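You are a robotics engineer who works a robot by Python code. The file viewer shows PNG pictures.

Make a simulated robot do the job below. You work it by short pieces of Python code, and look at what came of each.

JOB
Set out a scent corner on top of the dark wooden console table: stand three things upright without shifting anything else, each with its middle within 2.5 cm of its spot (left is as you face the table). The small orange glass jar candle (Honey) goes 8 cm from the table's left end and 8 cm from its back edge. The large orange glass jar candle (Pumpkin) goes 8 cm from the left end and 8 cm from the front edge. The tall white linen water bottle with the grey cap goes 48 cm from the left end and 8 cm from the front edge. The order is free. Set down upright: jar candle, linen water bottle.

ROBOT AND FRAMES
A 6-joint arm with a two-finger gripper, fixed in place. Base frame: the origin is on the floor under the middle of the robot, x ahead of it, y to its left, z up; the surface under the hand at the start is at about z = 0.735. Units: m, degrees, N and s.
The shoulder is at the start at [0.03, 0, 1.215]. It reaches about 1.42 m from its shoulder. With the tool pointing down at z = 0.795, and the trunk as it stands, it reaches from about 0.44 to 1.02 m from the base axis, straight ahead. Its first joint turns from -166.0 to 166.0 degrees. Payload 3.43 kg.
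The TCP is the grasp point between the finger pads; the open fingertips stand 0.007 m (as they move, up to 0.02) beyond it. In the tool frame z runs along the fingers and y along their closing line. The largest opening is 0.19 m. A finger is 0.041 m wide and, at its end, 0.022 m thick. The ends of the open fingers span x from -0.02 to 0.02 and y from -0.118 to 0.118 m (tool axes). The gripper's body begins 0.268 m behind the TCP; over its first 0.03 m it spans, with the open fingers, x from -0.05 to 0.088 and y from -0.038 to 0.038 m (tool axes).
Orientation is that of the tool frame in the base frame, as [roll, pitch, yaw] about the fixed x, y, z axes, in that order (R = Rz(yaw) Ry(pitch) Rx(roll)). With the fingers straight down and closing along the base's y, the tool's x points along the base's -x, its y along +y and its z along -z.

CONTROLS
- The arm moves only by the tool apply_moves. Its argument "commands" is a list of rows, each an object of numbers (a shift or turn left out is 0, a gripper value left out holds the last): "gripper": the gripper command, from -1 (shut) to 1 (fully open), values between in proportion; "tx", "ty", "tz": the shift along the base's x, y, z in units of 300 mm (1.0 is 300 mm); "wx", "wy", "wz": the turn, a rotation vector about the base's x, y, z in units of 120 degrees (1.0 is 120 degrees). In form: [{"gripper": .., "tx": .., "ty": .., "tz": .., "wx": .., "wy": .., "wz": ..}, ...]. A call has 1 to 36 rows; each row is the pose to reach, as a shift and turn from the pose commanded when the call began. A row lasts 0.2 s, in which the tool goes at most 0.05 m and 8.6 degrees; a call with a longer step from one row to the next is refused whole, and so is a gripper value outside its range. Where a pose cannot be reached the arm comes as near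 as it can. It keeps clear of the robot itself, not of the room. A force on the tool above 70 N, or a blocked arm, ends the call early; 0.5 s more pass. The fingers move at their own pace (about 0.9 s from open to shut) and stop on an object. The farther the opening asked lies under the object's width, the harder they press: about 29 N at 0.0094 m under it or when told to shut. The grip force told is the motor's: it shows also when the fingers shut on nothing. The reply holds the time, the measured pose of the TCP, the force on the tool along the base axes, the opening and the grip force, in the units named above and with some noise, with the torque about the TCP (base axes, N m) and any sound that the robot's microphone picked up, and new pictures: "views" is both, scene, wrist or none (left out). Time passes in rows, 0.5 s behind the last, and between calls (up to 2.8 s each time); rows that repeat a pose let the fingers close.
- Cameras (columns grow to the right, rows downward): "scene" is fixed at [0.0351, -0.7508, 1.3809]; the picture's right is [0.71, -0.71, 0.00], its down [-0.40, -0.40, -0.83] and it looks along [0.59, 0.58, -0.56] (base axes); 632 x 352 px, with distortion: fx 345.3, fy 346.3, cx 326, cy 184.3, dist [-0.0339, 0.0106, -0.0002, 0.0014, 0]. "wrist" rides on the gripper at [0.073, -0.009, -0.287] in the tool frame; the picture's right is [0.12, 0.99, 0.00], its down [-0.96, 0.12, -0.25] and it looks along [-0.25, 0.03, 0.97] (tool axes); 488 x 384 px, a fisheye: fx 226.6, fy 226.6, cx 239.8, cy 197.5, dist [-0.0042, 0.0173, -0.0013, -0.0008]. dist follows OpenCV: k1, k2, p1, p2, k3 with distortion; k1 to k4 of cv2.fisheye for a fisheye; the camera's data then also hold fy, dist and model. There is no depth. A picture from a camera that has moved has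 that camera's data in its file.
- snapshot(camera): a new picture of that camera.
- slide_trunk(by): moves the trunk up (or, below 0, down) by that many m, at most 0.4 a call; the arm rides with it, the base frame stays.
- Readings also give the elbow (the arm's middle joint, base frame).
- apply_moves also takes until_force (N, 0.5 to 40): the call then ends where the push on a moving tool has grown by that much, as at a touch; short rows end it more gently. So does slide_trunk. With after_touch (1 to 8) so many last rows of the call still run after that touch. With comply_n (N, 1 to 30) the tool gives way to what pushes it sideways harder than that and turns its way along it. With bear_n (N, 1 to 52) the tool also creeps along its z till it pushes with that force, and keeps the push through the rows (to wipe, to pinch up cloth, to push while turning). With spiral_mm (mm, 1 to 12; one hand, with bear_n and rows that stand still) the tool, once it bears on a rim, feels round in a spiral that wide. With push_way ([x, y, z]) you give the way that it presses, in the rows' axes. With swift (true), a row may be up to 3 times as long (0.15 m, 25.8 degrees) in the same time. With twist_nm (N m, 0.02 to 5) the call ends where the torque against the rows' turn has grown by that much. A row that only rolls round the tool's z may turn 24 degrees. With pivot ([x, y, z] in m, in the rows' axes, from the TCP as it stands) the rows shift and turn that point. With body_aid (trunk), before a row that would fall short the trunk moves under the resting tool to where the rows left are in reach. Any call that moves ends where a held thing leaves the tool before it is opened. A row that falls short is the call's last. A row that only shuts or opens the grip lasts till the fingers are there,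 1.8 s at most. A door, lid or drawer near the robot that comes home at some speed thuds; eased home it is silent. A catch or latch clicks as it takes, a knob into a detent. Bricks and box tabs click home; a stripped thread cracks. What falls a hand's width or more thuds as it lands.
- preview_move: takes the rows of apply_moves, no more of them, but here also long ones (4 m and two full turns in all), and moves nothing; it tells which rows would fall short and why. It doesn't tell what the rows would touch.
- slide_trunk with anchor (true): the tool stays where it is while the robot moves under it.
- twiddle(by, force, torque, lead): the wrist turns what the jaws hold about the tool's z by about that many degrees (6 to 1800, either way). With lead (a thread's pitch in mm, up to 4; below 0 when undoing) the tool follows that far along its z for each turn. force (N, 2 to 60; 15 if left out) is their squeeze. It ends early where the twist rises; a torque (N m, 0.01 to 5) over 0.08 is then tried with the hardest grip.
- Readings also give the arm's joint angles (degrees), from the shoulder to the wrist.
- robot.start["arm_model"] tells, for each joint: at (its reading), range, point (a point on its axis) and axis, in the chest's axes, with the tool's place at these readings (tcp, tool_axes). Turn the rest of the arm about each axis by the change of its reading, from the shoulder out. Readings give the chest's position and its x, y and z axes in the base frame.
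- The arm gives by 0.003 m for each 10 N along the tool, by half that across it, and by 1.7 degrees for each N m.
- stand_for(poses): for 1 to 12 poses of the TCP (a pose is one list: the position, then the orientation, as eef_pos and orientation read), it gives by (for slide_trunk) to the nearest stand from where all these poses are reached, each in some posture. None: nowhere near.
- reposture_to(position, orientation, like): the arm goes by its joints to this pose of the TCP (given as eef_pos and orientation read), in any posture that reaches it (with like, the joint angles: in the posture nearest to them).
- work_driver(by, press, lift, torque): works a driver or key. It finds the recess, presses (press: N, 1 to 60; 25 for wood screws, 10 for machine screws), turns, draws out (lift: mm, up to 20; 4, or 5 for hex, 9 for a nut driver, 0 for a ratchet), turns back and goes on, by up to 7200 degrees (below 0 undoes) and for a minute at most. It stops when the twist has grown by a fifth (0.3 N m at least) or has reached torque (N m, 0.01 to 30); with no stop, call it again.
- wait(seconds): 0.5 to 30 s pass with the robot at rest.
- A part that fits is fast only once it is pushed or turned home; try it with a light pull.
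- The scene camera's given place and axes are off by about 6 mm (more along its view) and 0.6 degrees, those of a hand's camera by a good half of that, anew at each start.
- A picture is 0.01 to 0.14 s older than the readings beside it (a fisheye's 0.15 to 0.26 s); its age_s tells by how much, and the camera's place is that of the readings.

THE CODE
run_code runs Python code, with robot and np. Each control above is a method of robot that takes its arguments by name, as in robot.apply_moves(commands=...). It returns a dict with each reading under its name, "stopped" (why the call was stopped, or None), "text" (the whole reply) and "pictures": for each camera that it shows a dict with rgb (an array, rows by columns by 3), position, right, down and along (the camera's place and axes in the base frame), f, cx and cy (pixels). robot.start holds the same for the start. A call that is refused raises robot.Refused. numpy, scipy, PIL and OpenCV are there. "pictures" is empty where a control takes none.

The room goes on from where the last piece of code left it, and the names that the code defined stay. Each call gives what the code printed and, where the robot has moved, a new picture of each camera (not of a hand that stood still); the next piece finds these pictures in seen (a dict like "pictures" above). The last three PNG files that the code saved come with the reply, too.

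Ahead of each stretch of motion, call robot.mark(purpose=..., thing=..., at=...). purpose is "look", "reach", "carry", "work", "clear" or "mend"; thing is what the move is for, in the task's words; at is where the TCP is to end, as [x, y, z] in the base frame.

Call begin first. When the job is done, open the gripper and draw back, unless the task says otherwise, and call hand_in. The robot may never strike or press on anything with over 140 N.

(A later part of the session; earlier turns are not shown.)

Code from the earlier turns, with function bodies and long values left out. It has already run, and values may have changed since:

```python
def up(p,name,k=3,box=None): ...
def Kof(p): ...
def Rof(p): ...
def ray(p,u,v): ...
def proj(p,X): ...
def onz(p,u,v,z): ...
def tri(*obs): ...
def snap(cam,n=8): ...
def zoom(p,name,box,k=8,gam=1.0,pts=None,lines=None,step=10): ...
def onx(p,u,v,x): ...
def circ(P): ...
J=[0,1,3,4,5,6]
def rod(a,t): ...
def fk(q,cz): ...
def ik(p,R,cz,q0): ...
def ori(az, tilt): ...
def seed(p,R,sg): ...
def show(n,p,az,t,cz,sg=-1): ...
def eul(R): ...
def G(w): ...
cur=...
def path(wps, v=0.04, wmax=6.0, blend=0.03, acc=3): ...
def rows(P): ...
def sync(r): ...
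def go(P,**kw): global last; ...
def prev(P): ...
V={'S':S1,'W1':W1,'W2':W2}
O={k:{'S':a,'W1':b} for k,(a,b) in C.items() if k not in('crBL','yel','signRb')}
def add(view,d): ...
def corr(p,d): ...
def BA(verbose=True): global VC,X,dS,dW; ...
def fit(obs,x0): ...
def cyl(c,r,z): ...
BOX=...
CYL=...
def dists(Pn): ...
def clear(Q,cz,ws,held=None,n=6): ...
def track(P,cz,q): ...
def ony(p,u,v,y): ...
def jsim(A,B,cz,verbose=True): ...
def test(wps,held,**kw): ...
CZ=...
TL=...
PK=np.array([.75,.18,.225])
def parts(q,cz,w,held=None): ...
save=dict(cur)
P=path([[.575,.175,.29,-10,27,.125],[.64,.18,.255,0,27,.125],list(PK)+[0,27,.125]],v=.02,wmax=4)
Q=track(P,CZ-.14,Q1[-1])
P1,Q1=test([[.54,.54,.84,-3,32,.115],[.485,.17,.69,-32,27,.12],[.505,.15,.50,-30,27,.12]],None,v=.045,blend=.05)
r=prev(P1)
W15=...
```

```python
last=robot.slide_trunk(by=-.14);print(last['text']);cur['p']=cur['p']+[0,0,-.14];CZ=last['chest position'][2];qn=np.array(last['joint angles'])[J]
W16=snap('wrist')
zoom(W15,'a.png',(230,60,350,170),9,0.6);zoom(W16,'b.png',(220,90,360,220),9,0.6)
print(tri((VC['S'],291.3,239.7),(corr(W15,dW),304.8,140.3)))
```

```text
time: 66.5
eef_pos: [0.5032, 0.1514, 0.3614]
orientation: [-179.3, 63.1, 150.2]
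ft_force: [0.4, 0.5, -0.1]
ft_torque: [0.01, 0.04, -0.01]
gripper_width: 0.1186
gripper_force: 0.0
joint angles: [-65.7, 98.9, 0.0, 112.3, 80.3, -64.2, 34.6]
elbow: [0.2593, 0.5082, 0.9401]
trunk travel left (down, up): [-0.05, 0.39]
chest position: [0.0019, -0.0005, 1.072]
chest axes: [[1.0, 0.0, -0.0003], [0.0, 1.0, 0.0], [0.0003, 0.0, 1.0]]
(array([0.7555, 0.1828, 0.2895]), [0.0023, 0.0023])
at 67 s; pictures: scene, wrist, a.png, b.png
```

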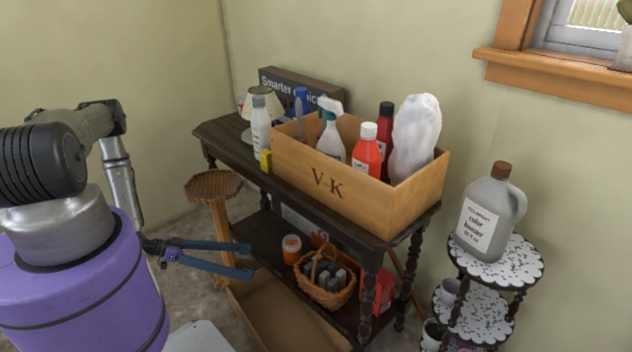

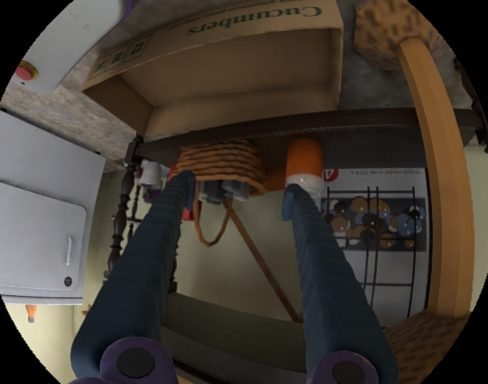

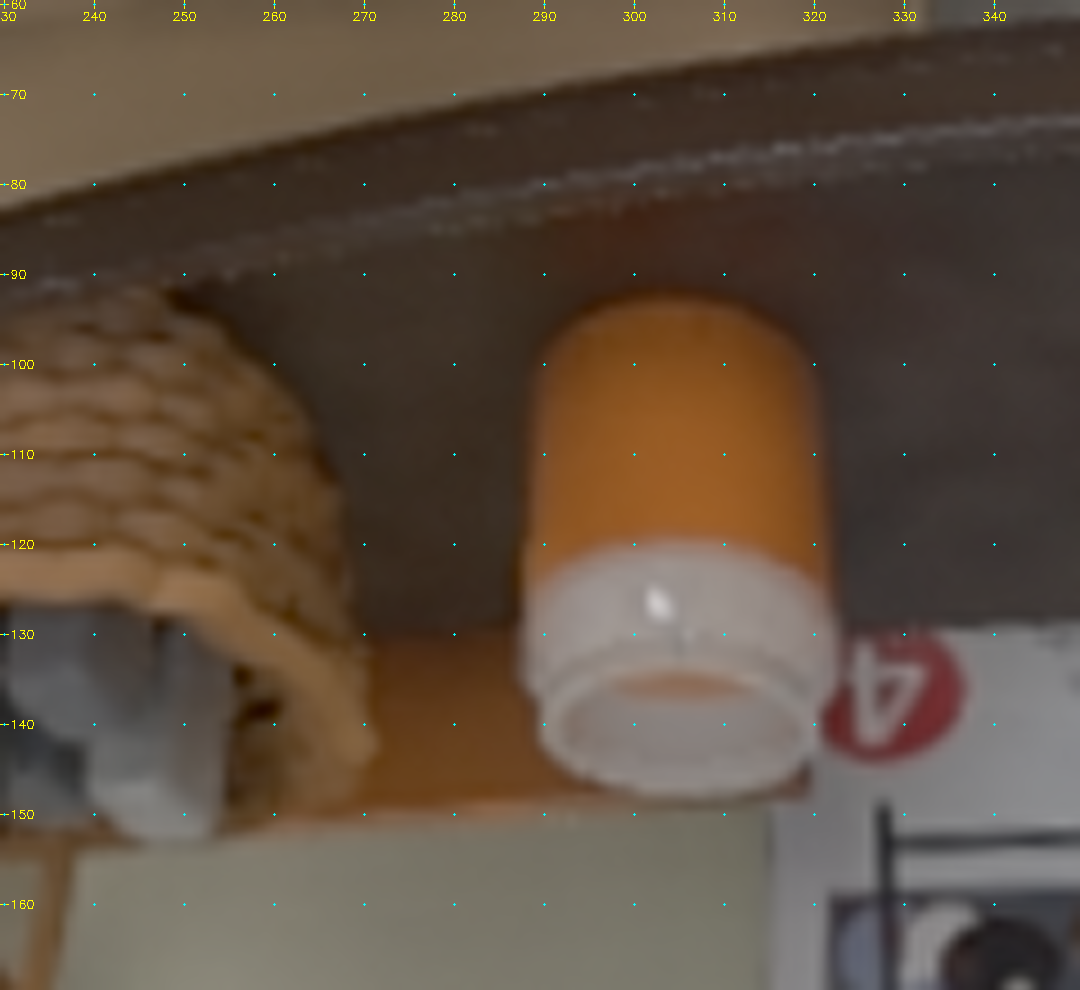

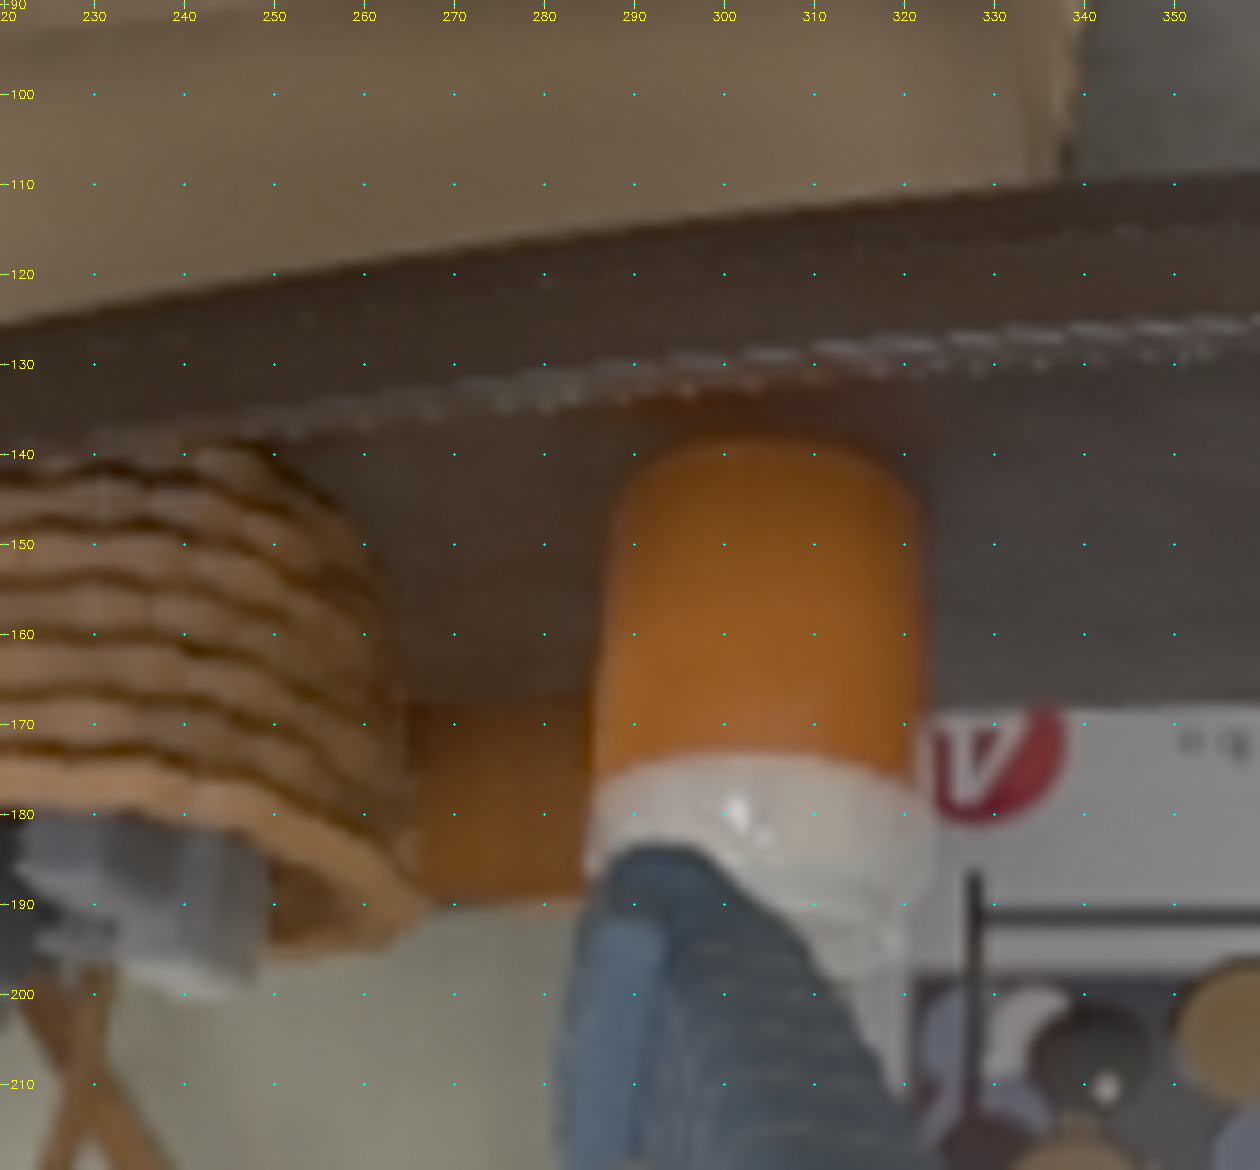

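```python
V['W15']=W15;V['W16']=W16
add('W15',dict(prim=(304.8,140.3),cb2=(102.5,52),estop=(66.5,14),pb=(305.3,92),pw=(305,119.3)));add('W16',dict(pb=(305,137.7),pw=(304,173)));O['prim'].pop('W7');O['estop'].pop('W15')
BA(False);print({k:X[k] for k in ('prim','pb','pw')})
Sc=VC['S'];pc=X['prim'][:2];zb=X['pb'][2]
L=[cyl(pc,.041,zb),cyl(pc,.046,zb+.015),cyl(pc,.046,X['pw'][2]),cyl(pc,.039,X['prim'][2])]
rim=[(293.5,266),(298,259),(304,254.5),(311,251),(318,249.5)]
for z in (.26,.27,.28): print(z,[onz(Sc,*q,z)[:2] for q in rim],[onz(VC['W15'],*q,z)[:2] for q in [(252,124),(262,129.5),(269,136),(271.5,142)]])
zoom(VC['W15'],'a.png',(230,60,350,170),7,0.6,lines=L);zoom(VC['W16'],'b.png',(220,90,360,220),7,0.6,lines=L);zoom(Sc,'c.png',(270,225,315,275),14,0.8,lines=L)
print('wick',[onz(VC['W15'],*q,.583) for q in [(366,264)]])
```

```text
dS [-0.0004  0.0002 -0.0026  0.0046  0.0048 -0.0008] dW [ 0.002   0.0028 -0.0006  0.0008 -0.0004 -0.004 ] cost 28.686663491331327
{'prim': array([0.7554, 0.181 , 0.2878]), 'pb': array([0.709 , 0.1934, 0.1673]), 'pw': array([0.7089, 0.1917, 0.2548])}
0.26 [array([0.6769, 0.0776]), array([0.7179, 0.0947]), array([0.7552, 0.0962]), array([0.7924, 0.09  ]), array([0.8216, 0.0743])] [array([0.6924, 0.0583]), array([0.7247, 0.0726]), array([0.7623, 0.0783]), array([0.7977, 0.0728])]
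0.27 [array([0.6711, 0.0702]), array([0.7118, 0.0871]), array([0.7488, 0.0887]), array([0.7857, 0.0825]), array([0.8145, 0.067 ])] [array([0.6781, 0.0658]), array([0.7093, 0.0797]), array([0.7456, 0.0852]), array([0.7799, 0.0799])]
0.28 [array([0.6654, 0.0628]), array([0.7057, 0.0796]), array([0.7423, 0.0811]), array([0.7789, 0.075 ]), array([0.8075, 0.0596])] [array([0.6637, 0.0734]), array([0.6938, 0.0868]), array([0.729 , 0.0921]), array([0.7621, 0.087 ])]
wick [array([0.8351, 0.3378, 0.583 ])]
at 67 s; pictures: a.png, b.png, c.png
```

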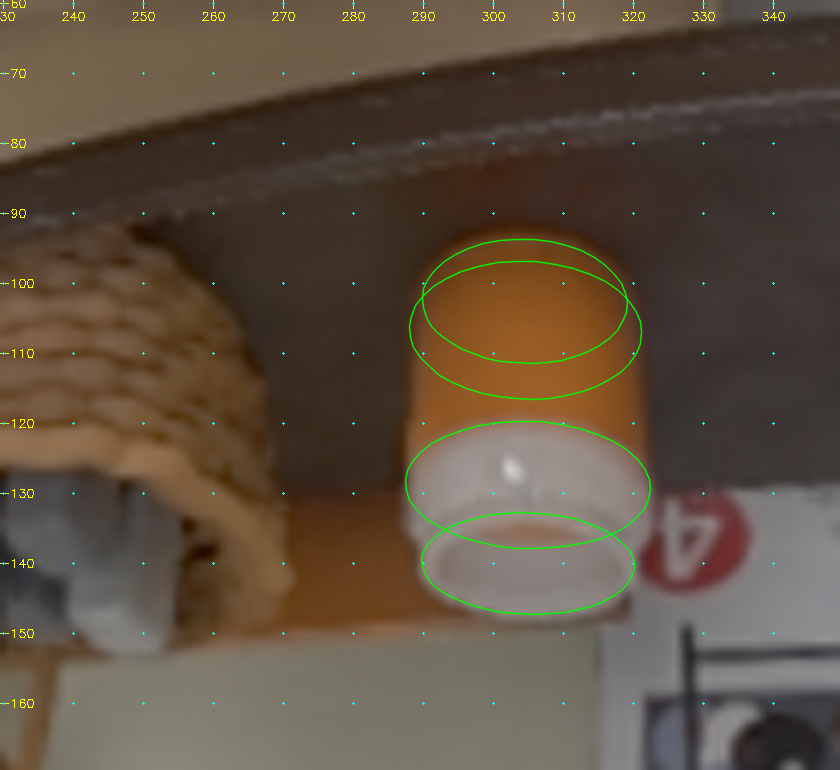

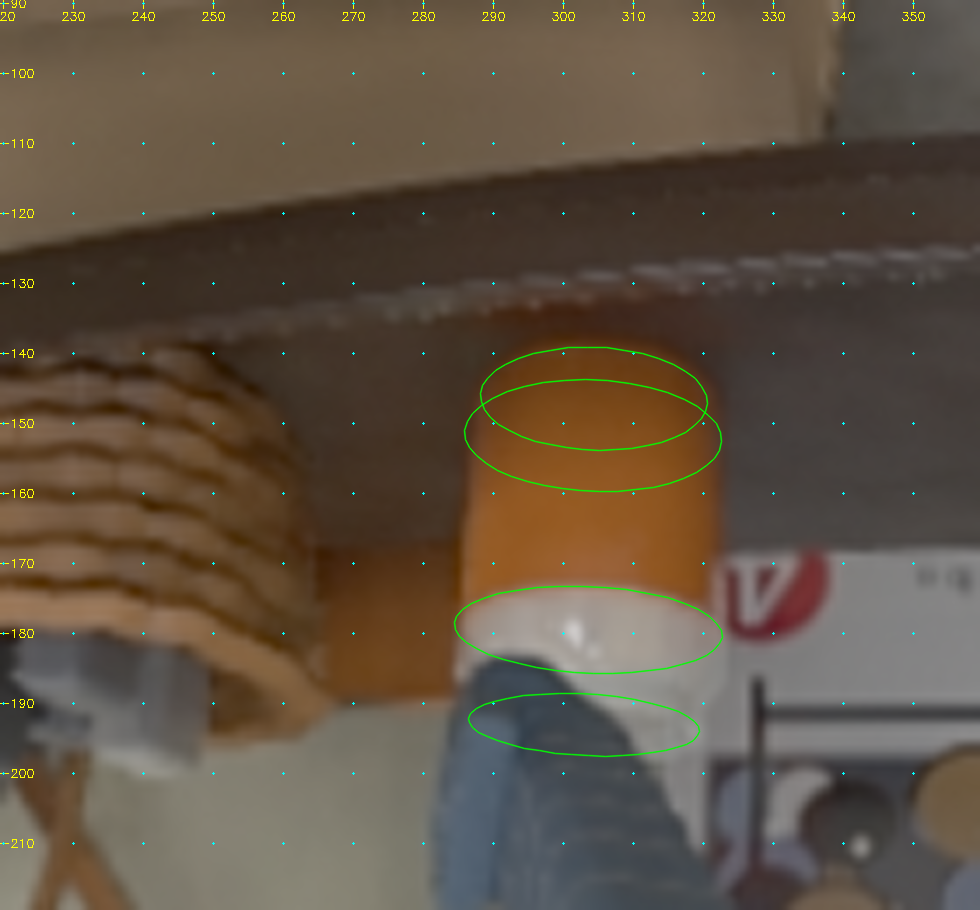

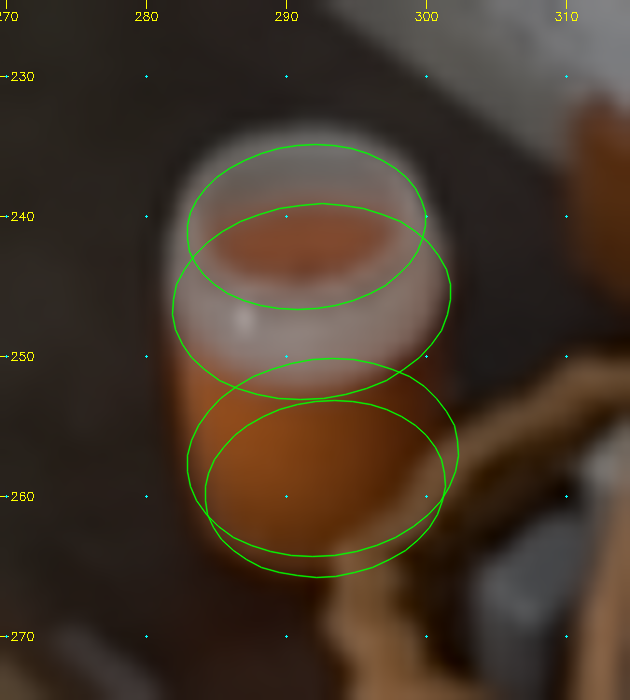

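```python
PK=np.array([.753,.182,.224]);BOX['shelf']=(.63,.915,-.36,.64,.13,.17);BOX['basket']=(.65,.82,-.19,.087,.17,.28)
P,Q=test([[.575,.172,.30,-10,27,.117],[.655,.182,.255,0,27,.115]],None,v=.025,wmax=4.5)
clear(Q,CZ,.117,n=8);r=prev(np.r_[P,[list(PK)+[0,27,.115]]])
robot.mark(purpose='reach',thing='large jar candle (Pumpkin)',at=[float(v) for v in PK])
if 'every row' in r['text']:
    go(P);W17=snap('wrist');S17=snap('scene',4)
    L=[cyl(PK,.041,.168),cyl(PK,.0455,.183),cyl(PK,.0455,.255),cyl(PK,.039,.29)]
    zoom(corr(W17,dW),'a.png',(140,110,340,290),6,0.55,lines=L);zoom(S17,'b.png',(80,40,400,352),4,0.7,step=20)
```

```text
11 maxstep [4.6 1.9 1.9 6.3 4.6 3.8] min [-65. 100. 103.  31. -91.  19.] max [-36. 111. 112.  78. -65.  37.] travel [29. 12. 10. 47. 26. 19.]
[(('fing', 'basket'), (0.008, 8)), (('fore', 'wick'), (0.061, 10)), (('wrist', 'body'), (0.062, 6)), (('fing', 'shelf'), (0.062, 10)), (('fore', 'body'), (0.072, 6)), (('upper', 'top'), (0.097, 10)), (('fing', 'card'), (0.102, 10)), (('fore', 'top'), (0.113, 10))]
every row is in reach
time: 69.0
eef_pos: [0.6535, 0.1821, 0.255]
orientation: [-179.8, 63.0, -179.9]
ft_force: [0.3, -0.1, -0.2]
ft_torque: [0.0, 0.03, -0.03]
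gripper_width: 0.1148
gripper_force: 0.0
joint angles: [-36.4, 111.0, 0.0, 102.8, 32.3, -91.3, 19.3]
elbow: [0.4452, 0.306, 0.8265]
joints allow a turn about the tool's z of: [150.0, -190.0]
trunk travel left (down, up): [-0.05, 0.39]
chest position: [0.0022, -0.0003, 1.072]
chest axes: [[1.0, 0.0, -0.0007], [0.0, 1.0, -0.0002], [0.0007, 0.0002, 1.0]]
at 69 s; pictures: scene, wrist, a.png, b.png
```

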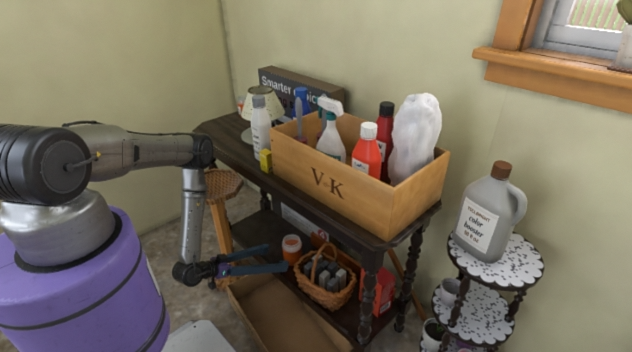

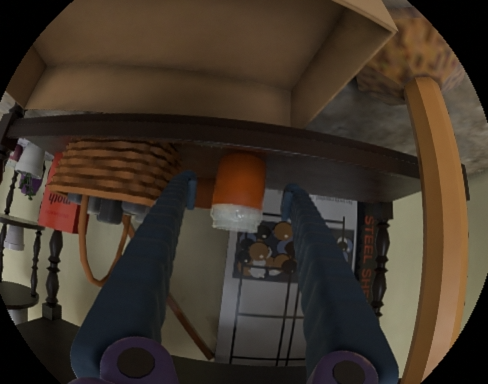

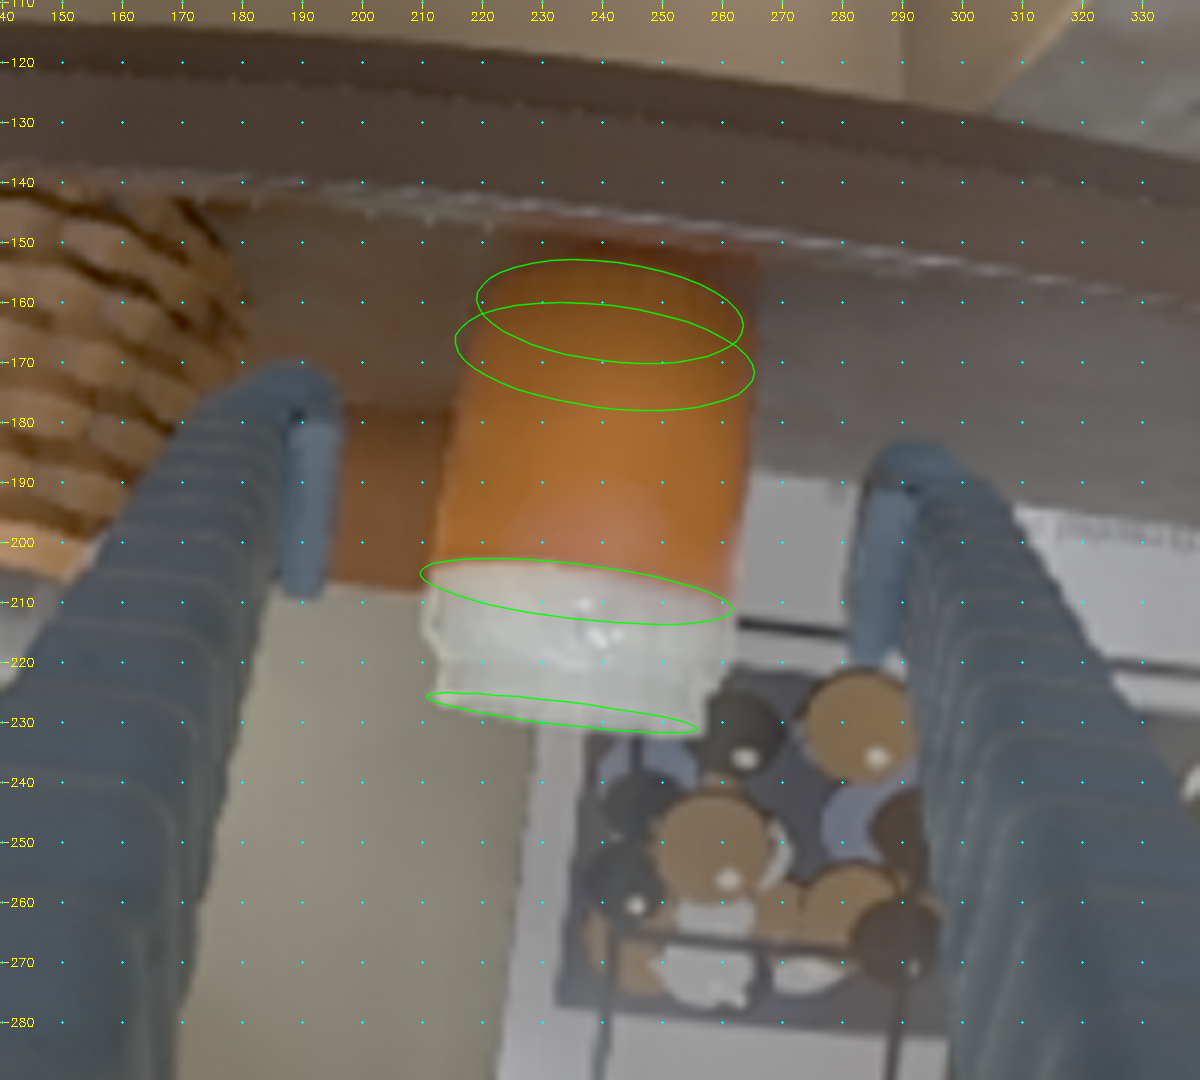

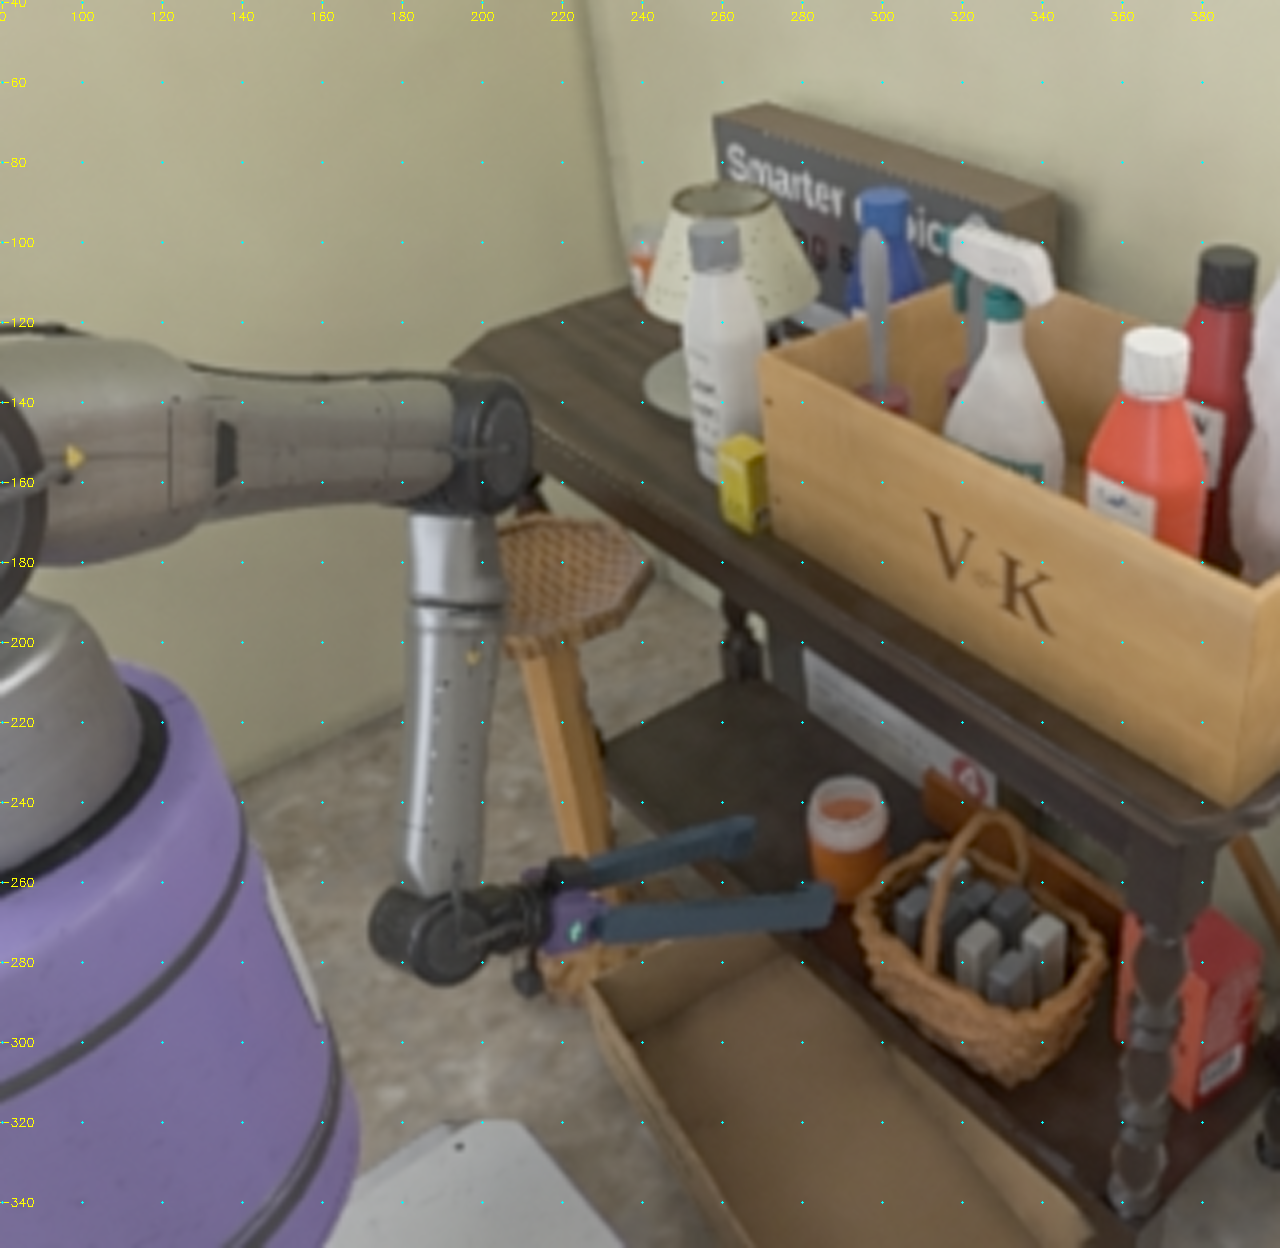

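```python
qn=np.array(last['joint angles'])[J];PK=np.array([.755,.183,.225])
P,Q=test([list(PK)+[0,27,.115]],None,v=.016);clear(Q,CZ,.115,n=8)
r=go(P)
if not r['stopped'] and np.linalg.norm(r['ft_force'])<4:
    a=list(PK)+[0,27];r=go([a+[.098],a+[0]])
W18=snap('wrist',4);S18=snap('scene',4)
zoom(corr(W18,dW),'a.png',(140,110,340,290),6,0.55,lines=L,pts=[last['eef_pos']]);zoom(S18,'b.png',(240,210,360,320),8,0.7)
```

```text
10 maxstep [1.2 0.1 1.7 1.  1.3 1.3] min [-35. 111.  91.  24. -91.  10.] max [-27. 111. 102.  31. -83.  19.] travel [ 8.  0. 11.  7.  9.  9.]
[(('fing', 'basket'), (0.011, 3)), (('fing', 'shelf'), (0.032, 9)), (('fore', 'wick'), (0.048, 9)), (('fore', 'top'), (0.061, 9)), (('upper', 'top'), (0.066, 9)), (('upper', 'yellow'), (0.07, 9)), (('fing', 'card'), (0.072, 9)), (('upper', 'bottle'), (0.073, 9))]
time: 71.5
eef_pos: [0.7529, 0.1829, 0.2259]
orientation: [-180.0, 62.9, 179.8]
ft_force: [0.3, -1.0, -0.5]
ft_torque: [0.0, 0.0, -0.01]
gripper_width: 0.1148
gripper_force: 0.0
joint angles: [-27.7, 110.6, 0.0, 91.4, 24.9, -82.8, 10.2]
elbow: [0.485, 0.2413, 0.8298]
joints allow a turn about the tool's z of: [160.0, -180.0]
trunk travel left (down, up): [-0.05, 0.39]
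chest position: [0.0024, -0.0004, 1.072]
chest axes: [[1.0, 0.0, -0.0008], [0.0, 1.0, -0.0001], [0.0008, 0.0001, 1.0]]
time: 72.7
eef_pos: [0.7533, 0.1827, 0.226]
orientation: [-179.9, 62.9, 179.7]
ft_force: [1.5, -3.4, 3.3]
mean force: [0.36, -1.33, 1.26]
ft_torque: [0.08, 0.11, -0.04]
gripper_width: 0.0906
gripper_force: 28.8
joint angles: [-27.7, 110.5, 0.0, 91.4, 25.0, -82.6, 10.1]
elbow: [0.4895, 0.2401, 0.8331]
joints allow a turn about the tool's z of: [160.0, -180.0]
trunk travel left (down, up): [-0.05, 0.39]
chest position: [0.0023, -0.0005, 1.072]
chest axes: [[1.0, 0.0, -0.0008], [0.0, 1.0, 0.0], [0.0008, 0.0, 1.0]]
at 73 s; pictures: scene, wrist, a.png, b.png
```

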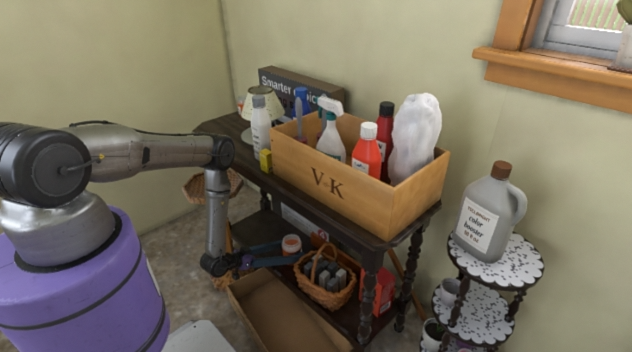

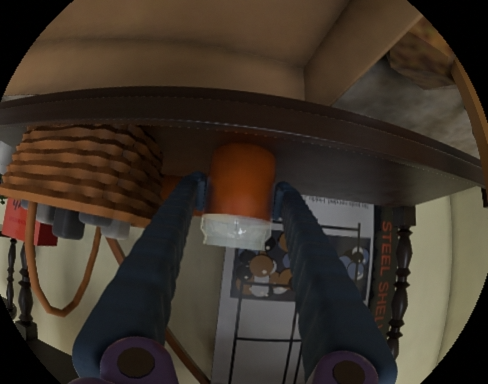

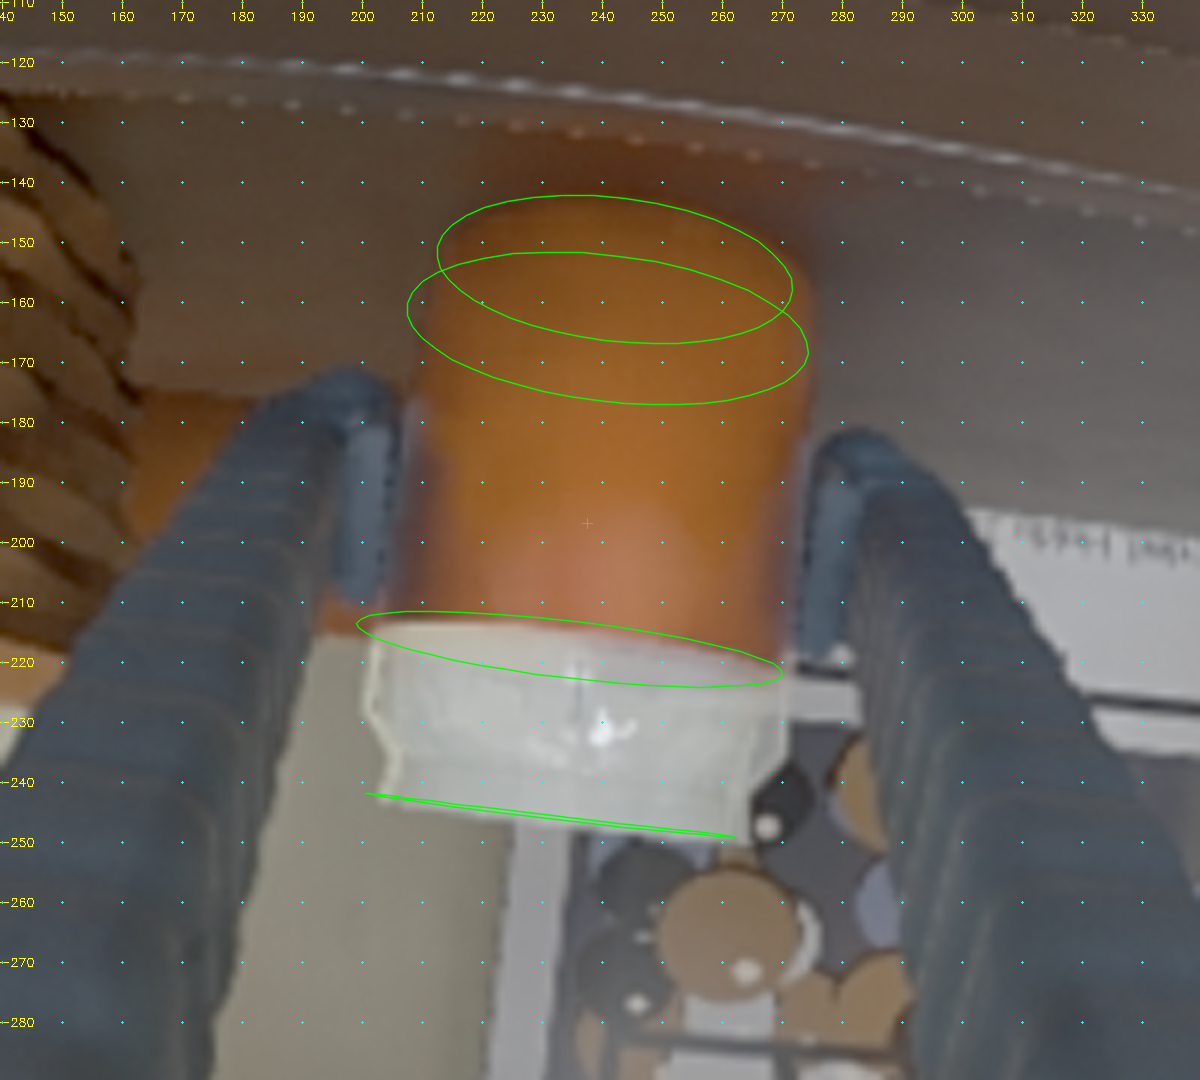

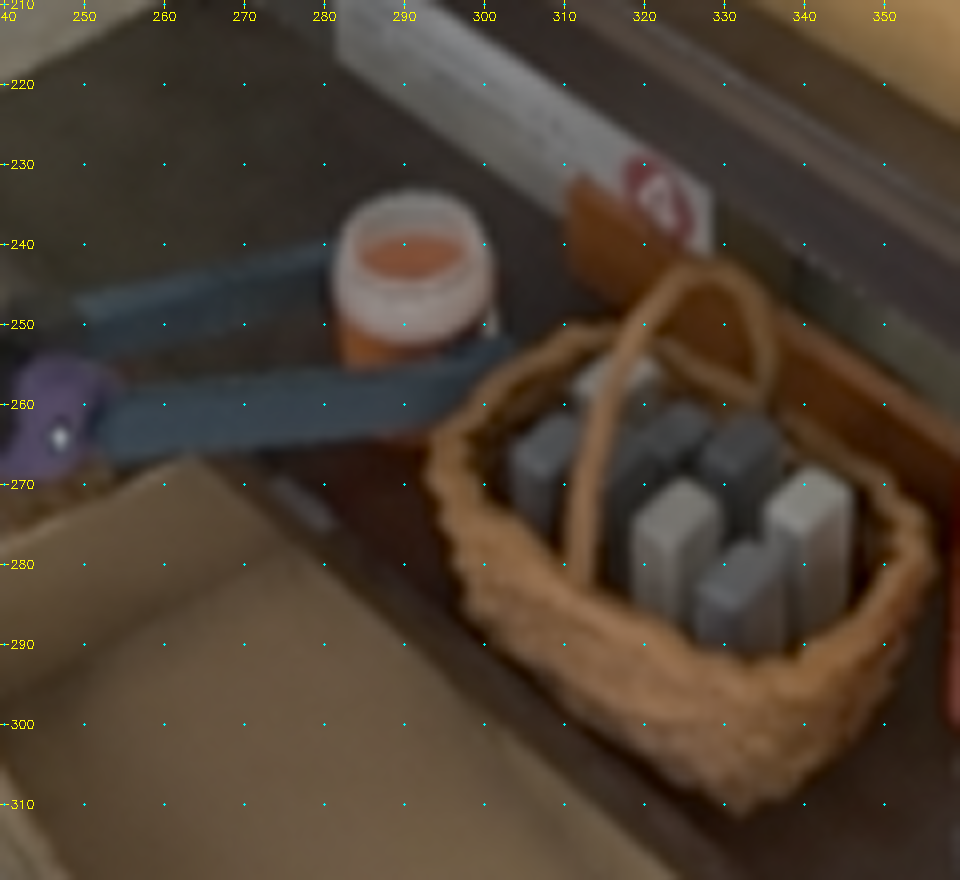

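```python
qn=np.array(last['joint angles'])[J];held=(.046,.058,.064)
PP=np.array([.682,.6205,.793])
W=[[.752,.183,.252,0,27,0],[.655,.182,.275,0,27,0],[.575,.172,.32,-11,27,0],[.505,.15,.40,-30,27,0],[.49,.16,.68,-32,27,0],[.505,.38,.85,-22,27,0],[.60,.56,.865,-8,27,0],[.682,.6205,.845,0,27,0]]
P,Q=test(W,None,v=.04,blend=.025,wmax=5);clear(Q[2:],CZ,.091,held=held,n=14);print(P[:8])
```

```text
33 maxstep [7.5 4.9 4.4 9.6 5.5 6.3] min [-75.  44.  93.  25. -91. -27.] max [-28. 110. 140. 101. -56.  38.] travel [57. 73. 82. 98. 49. 92.]
[(('held', 'shelf'), (0.01, 0)), (('fing', 'basket'), (0.022, 1)), (('held', 'top'), (0.027, 30)), (('held', 'basket'), (0.041, 2)), (('held', 'apron'), (0.042, 30)), (('held', 'card'), (0.05, 0)), (('fing', 'top'), (0.056, 16)), (('fore', 'wick'), (0.058, 0)), (('held', 'legFL'), (0.062, 30)), (('wrist', 'body'), (0.065, 3)), (('fing', 'wick'), (0.067, 11)), (('fing', 'shelf'), (0.07, 0)), (('fore', 'body'), (0.075, 3)), (('fing', 'apron'), (0.076, 13))]
[[  0.7511   0.183    0.2334   0.      27.       0.    ]
 [  0.7367   0.1828   0.2504  -0.0001  27.       0.    ]
 [  0.7035   0.1825   0.2633  -0.0251  27.       0.    ]
 [  0.6653   0.1815   0.2742  -0.6882  27.       0.    ]
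 [  0.6291   0.1786   0.29    -3.7565  27.       0.    ]
 [  0.5948   0.1742   0.3096  -8.4442  27.       0.    ]
 [  0.5675   0.1691   0.3302 -13.4113  27.       0.    ]
 [  0.5478   0.1635   0.3511 -18.3784  27.       0.    ]]
at 73 s; pictures: none, as the robot has not moved
```

```python
save=dict(cur);cur['p']=PK+[0,0,.014]
W[0]=[.755,.183,.262,0,27,0];W[1]=[.655,.182,.28,0,27,0]
P=path(W,v=.04,blend=.025,wmax=5);cur.update(save)
P=np.r_[[list(PK+[0,0,.005])+[0,27,0],list(PK+[0,0,.014])+[0,27,0]],P];print(len(P))
Q=track(P,CZ,qn);clear(Q[3:],CZ,.091,held=held,n=10);r=prev(P)
robot.mark(purpose='carry',thing='large jar candle (Pumpkin)',at=[float(v) for v in PP])
if 'every row' in r['text']:
    go(P);W19=snap('wrist');S19=snap('scene',4)
    p=np.array(last['eef_pos']);dz=p[2]-.226
    zoom(corr(W19,dW),'a.png',(60,40,420,300),4,0.6,step=20,lines=TL+[cyl(p,.041,.168+dz),cyl(p,.0455,.255+dz),cyl(p,.039,.29+dz)]);zoom(S19,'b.png',(130,40,300,180),7,0.7)
```

```text
35
[(('held', 'shelf'), (0.009, 0)), (('fing', 'basket'), (0.022, 2)), (('held', 'top'), (0.027, 31)), (('held', 'basket'), (0.041, 2)), (('held', 'apron'), (0.042, 31)), (('held', 'card'), (0.049, 0)), (('fore', 'wick'), (0.056, 0)), (('fing', 'top'), (0.056, 17)), (('held', 'legFL'), (0.062, 31)), (('fore', 'top'), (0.065, 0))]
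every row is in reach
time: 80.8
eef_pos: [0.6784, 0.6215, 0.8464]
orientation: [-179.4, 63.2, -179.4]
ft_force: [-0.2, -0.1, -7.1]
ft_torque: [0.0, 0.03, 0.03]
gripper_width: 0.0906
gripper_force: 28.8
joint angles: [-66.0, 49.7, 0.0, 105.9, 80.1, -56.0, -27.4]
elbow: [0.219, 0.4245, 1.4081]
joints allow a turn about the tool's z of: [200.0, -140.0]
trunk travel left (down, up): [-0.05, 0.39]
chest position: [0.0023, -0.0002, 1.072]
chest axes: [[1.0, 0.0, -0.0007], [0.0, 1.0, -0.0003], [0.0007, 0.0003, 1.0]]
at 81 s; pictures: scene, wrist, a.png, b.png
```

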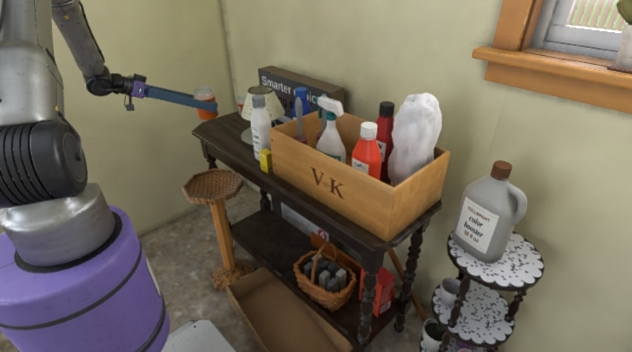

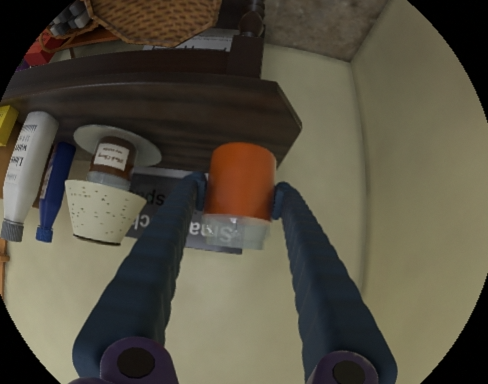

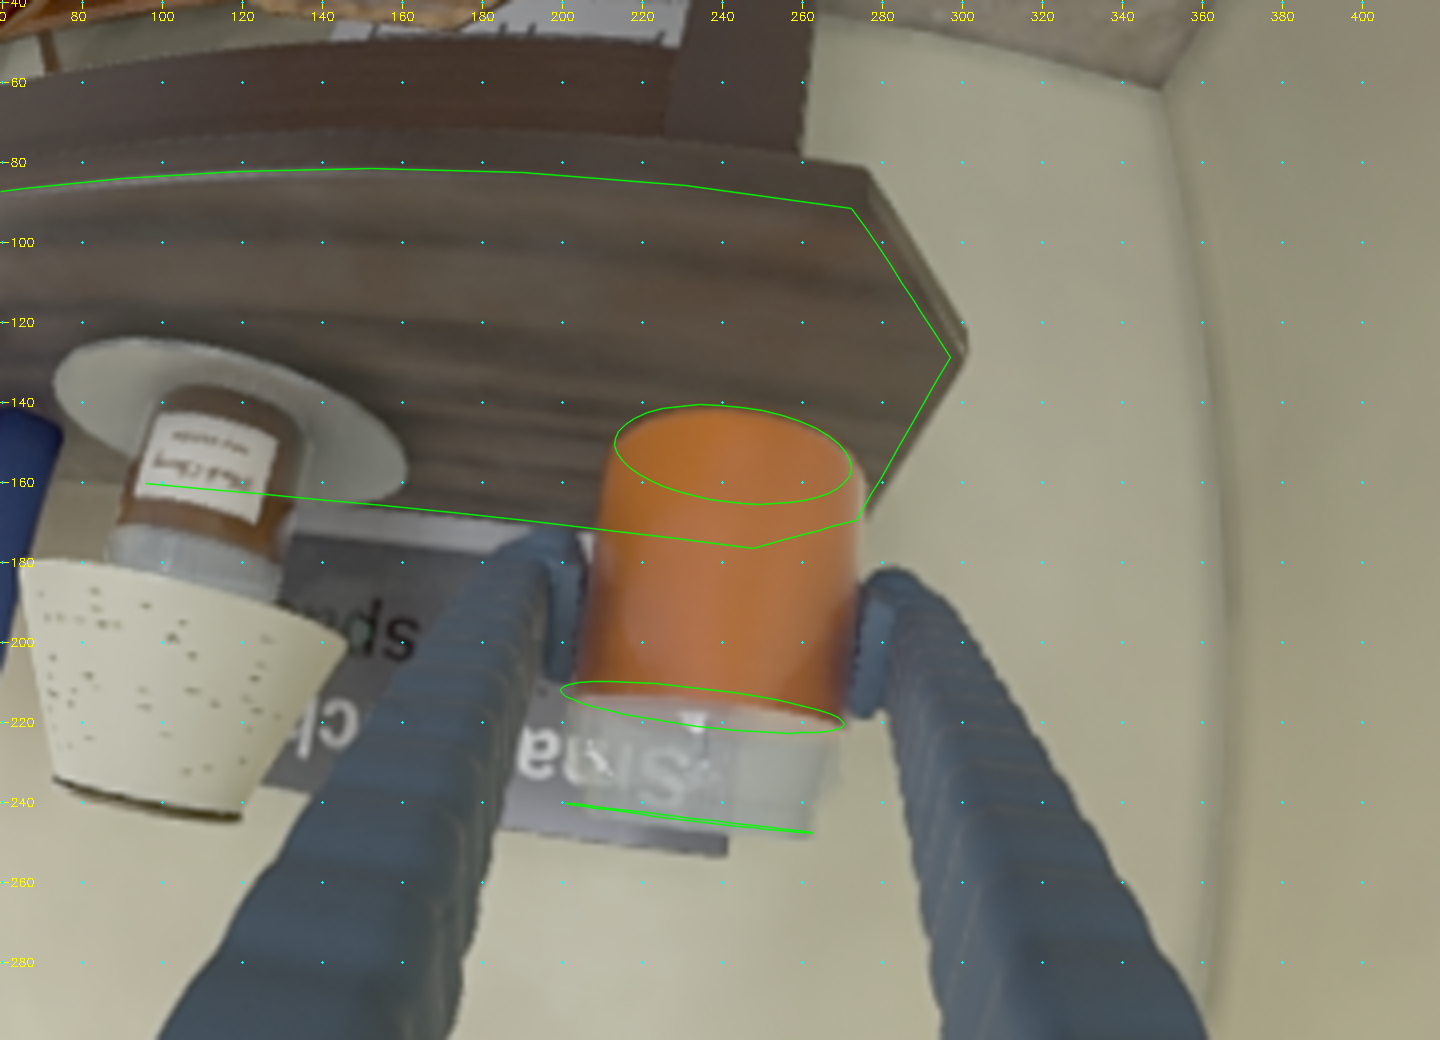

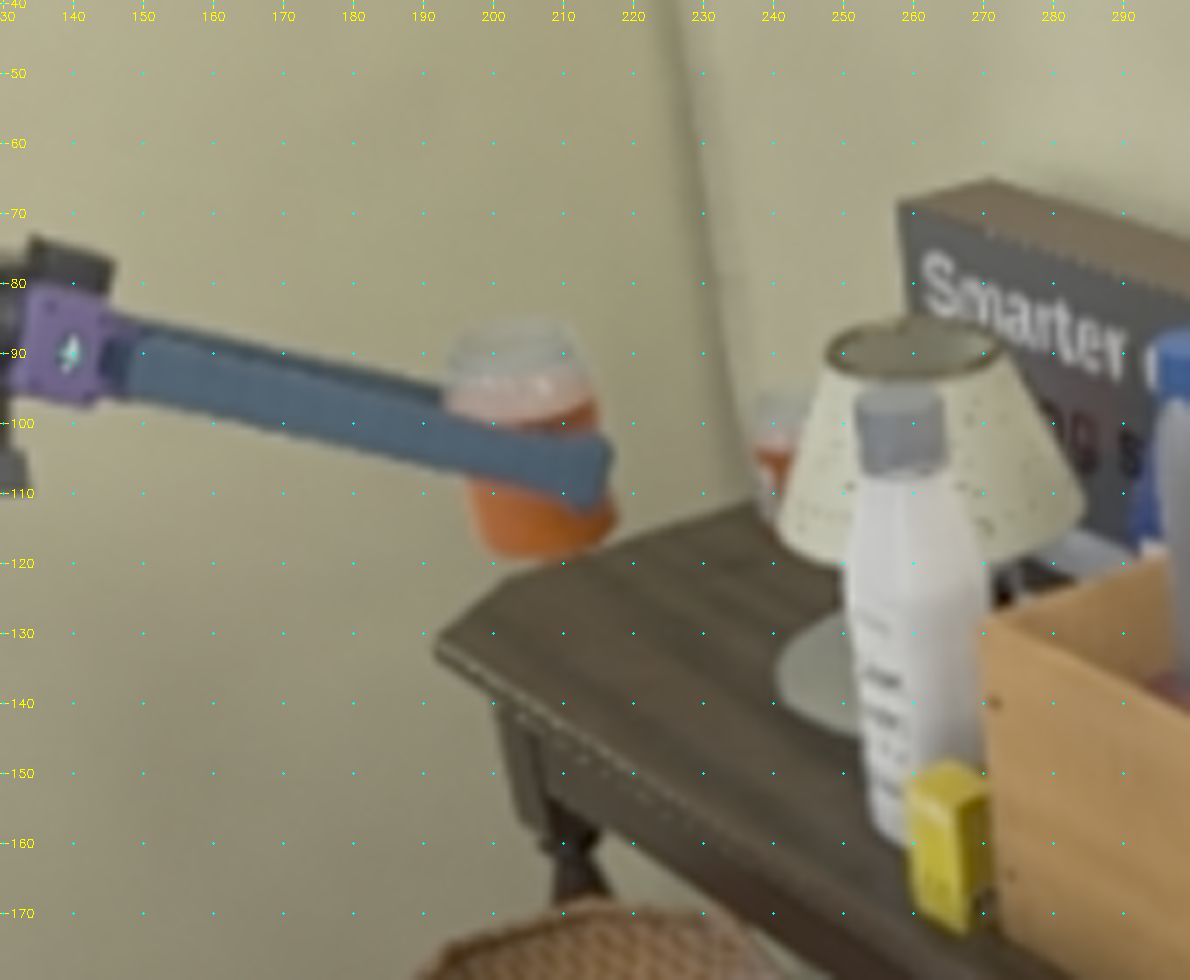

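```python
go(path([[.684,.621,.803,0,27,0]],v=.02,acc=2))
r=go([[.684,.621,z,0,27,0] for z in np.arange(.801,.778,-.002)],until_force=6)
W20=snap('wrist',4);S20=snap('scene',4)
zoom(corr(W20,dW),'a.png',(120,80,380,280),4,0.6,step=20,lines=TL);zoom(S20,'b.png',(150,60,300,180),7,0.7)
```

```text
time: 82.1
eef_pos: [0.6809, 0.622, 0.8047]
orientation: [179.9, 62.9, 179.8]
ft_force: [1.0, -0.1, -6.9]
ft_torque: [0.05, 0.05, 0.04]
gripper_width: 0.0906
gripper_force: 29.1
joint angles: [-65.7, 53.3, 0.0, 105.3, 77.9, -56.2, -23.6]
elbow: [0.2294, 0.4401, 1.3774]
joints allow a turn about the tool's z of: [190.0, -150.0]
trunk travel left (down, up): [-0.05, 0.39]
chest position: [0.0023, -0.0002, 1.072]
chest axes: [[1.0, 0.0, -0.0008], [0.0, 1.0, -0.0003], [0.0008, 0.0003, 1.0]]
time: 84.2
eef_pos: [0.6806, 0.6217, 0.7926]
orientation: [180.0, 62.9, 179.9]
ft_force: [0.5, -0.3, -5.2]
ft_torque: [-0.02, -0.14, -0.05]
gripper_width: 0.0906
gripper_force: 28.5
joint angles: [-65.8, 54.3, 0.0, 104.9, 77.6, -56.4, -22.9]
elbow: [0.229, 0.4464, 1.3702]
joints allow a turn about the tool's z of: [190.0, -150.0]
trunk travel left (down, up): [-0.051, 0.389]
chest position: [0.0024, -0.0002, 1.0719]
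chest axes: [[1.0, 0.0, -0.0008], [0.0, 1.0, -0.0003], [0.0008, 0.0003, 1.0]]
stopped in row 8: the force on the tool changed by as much as was asked; the commanded pose now lies on the row's line, as far along as the tool got
STOPPED stopped in row 8: the force on the tool changed by as much as was asked; the commanded pose now lies on the row's line, as far along as the tool got
at 84 s; pictures: scene, wrist, a.png, b.png
```

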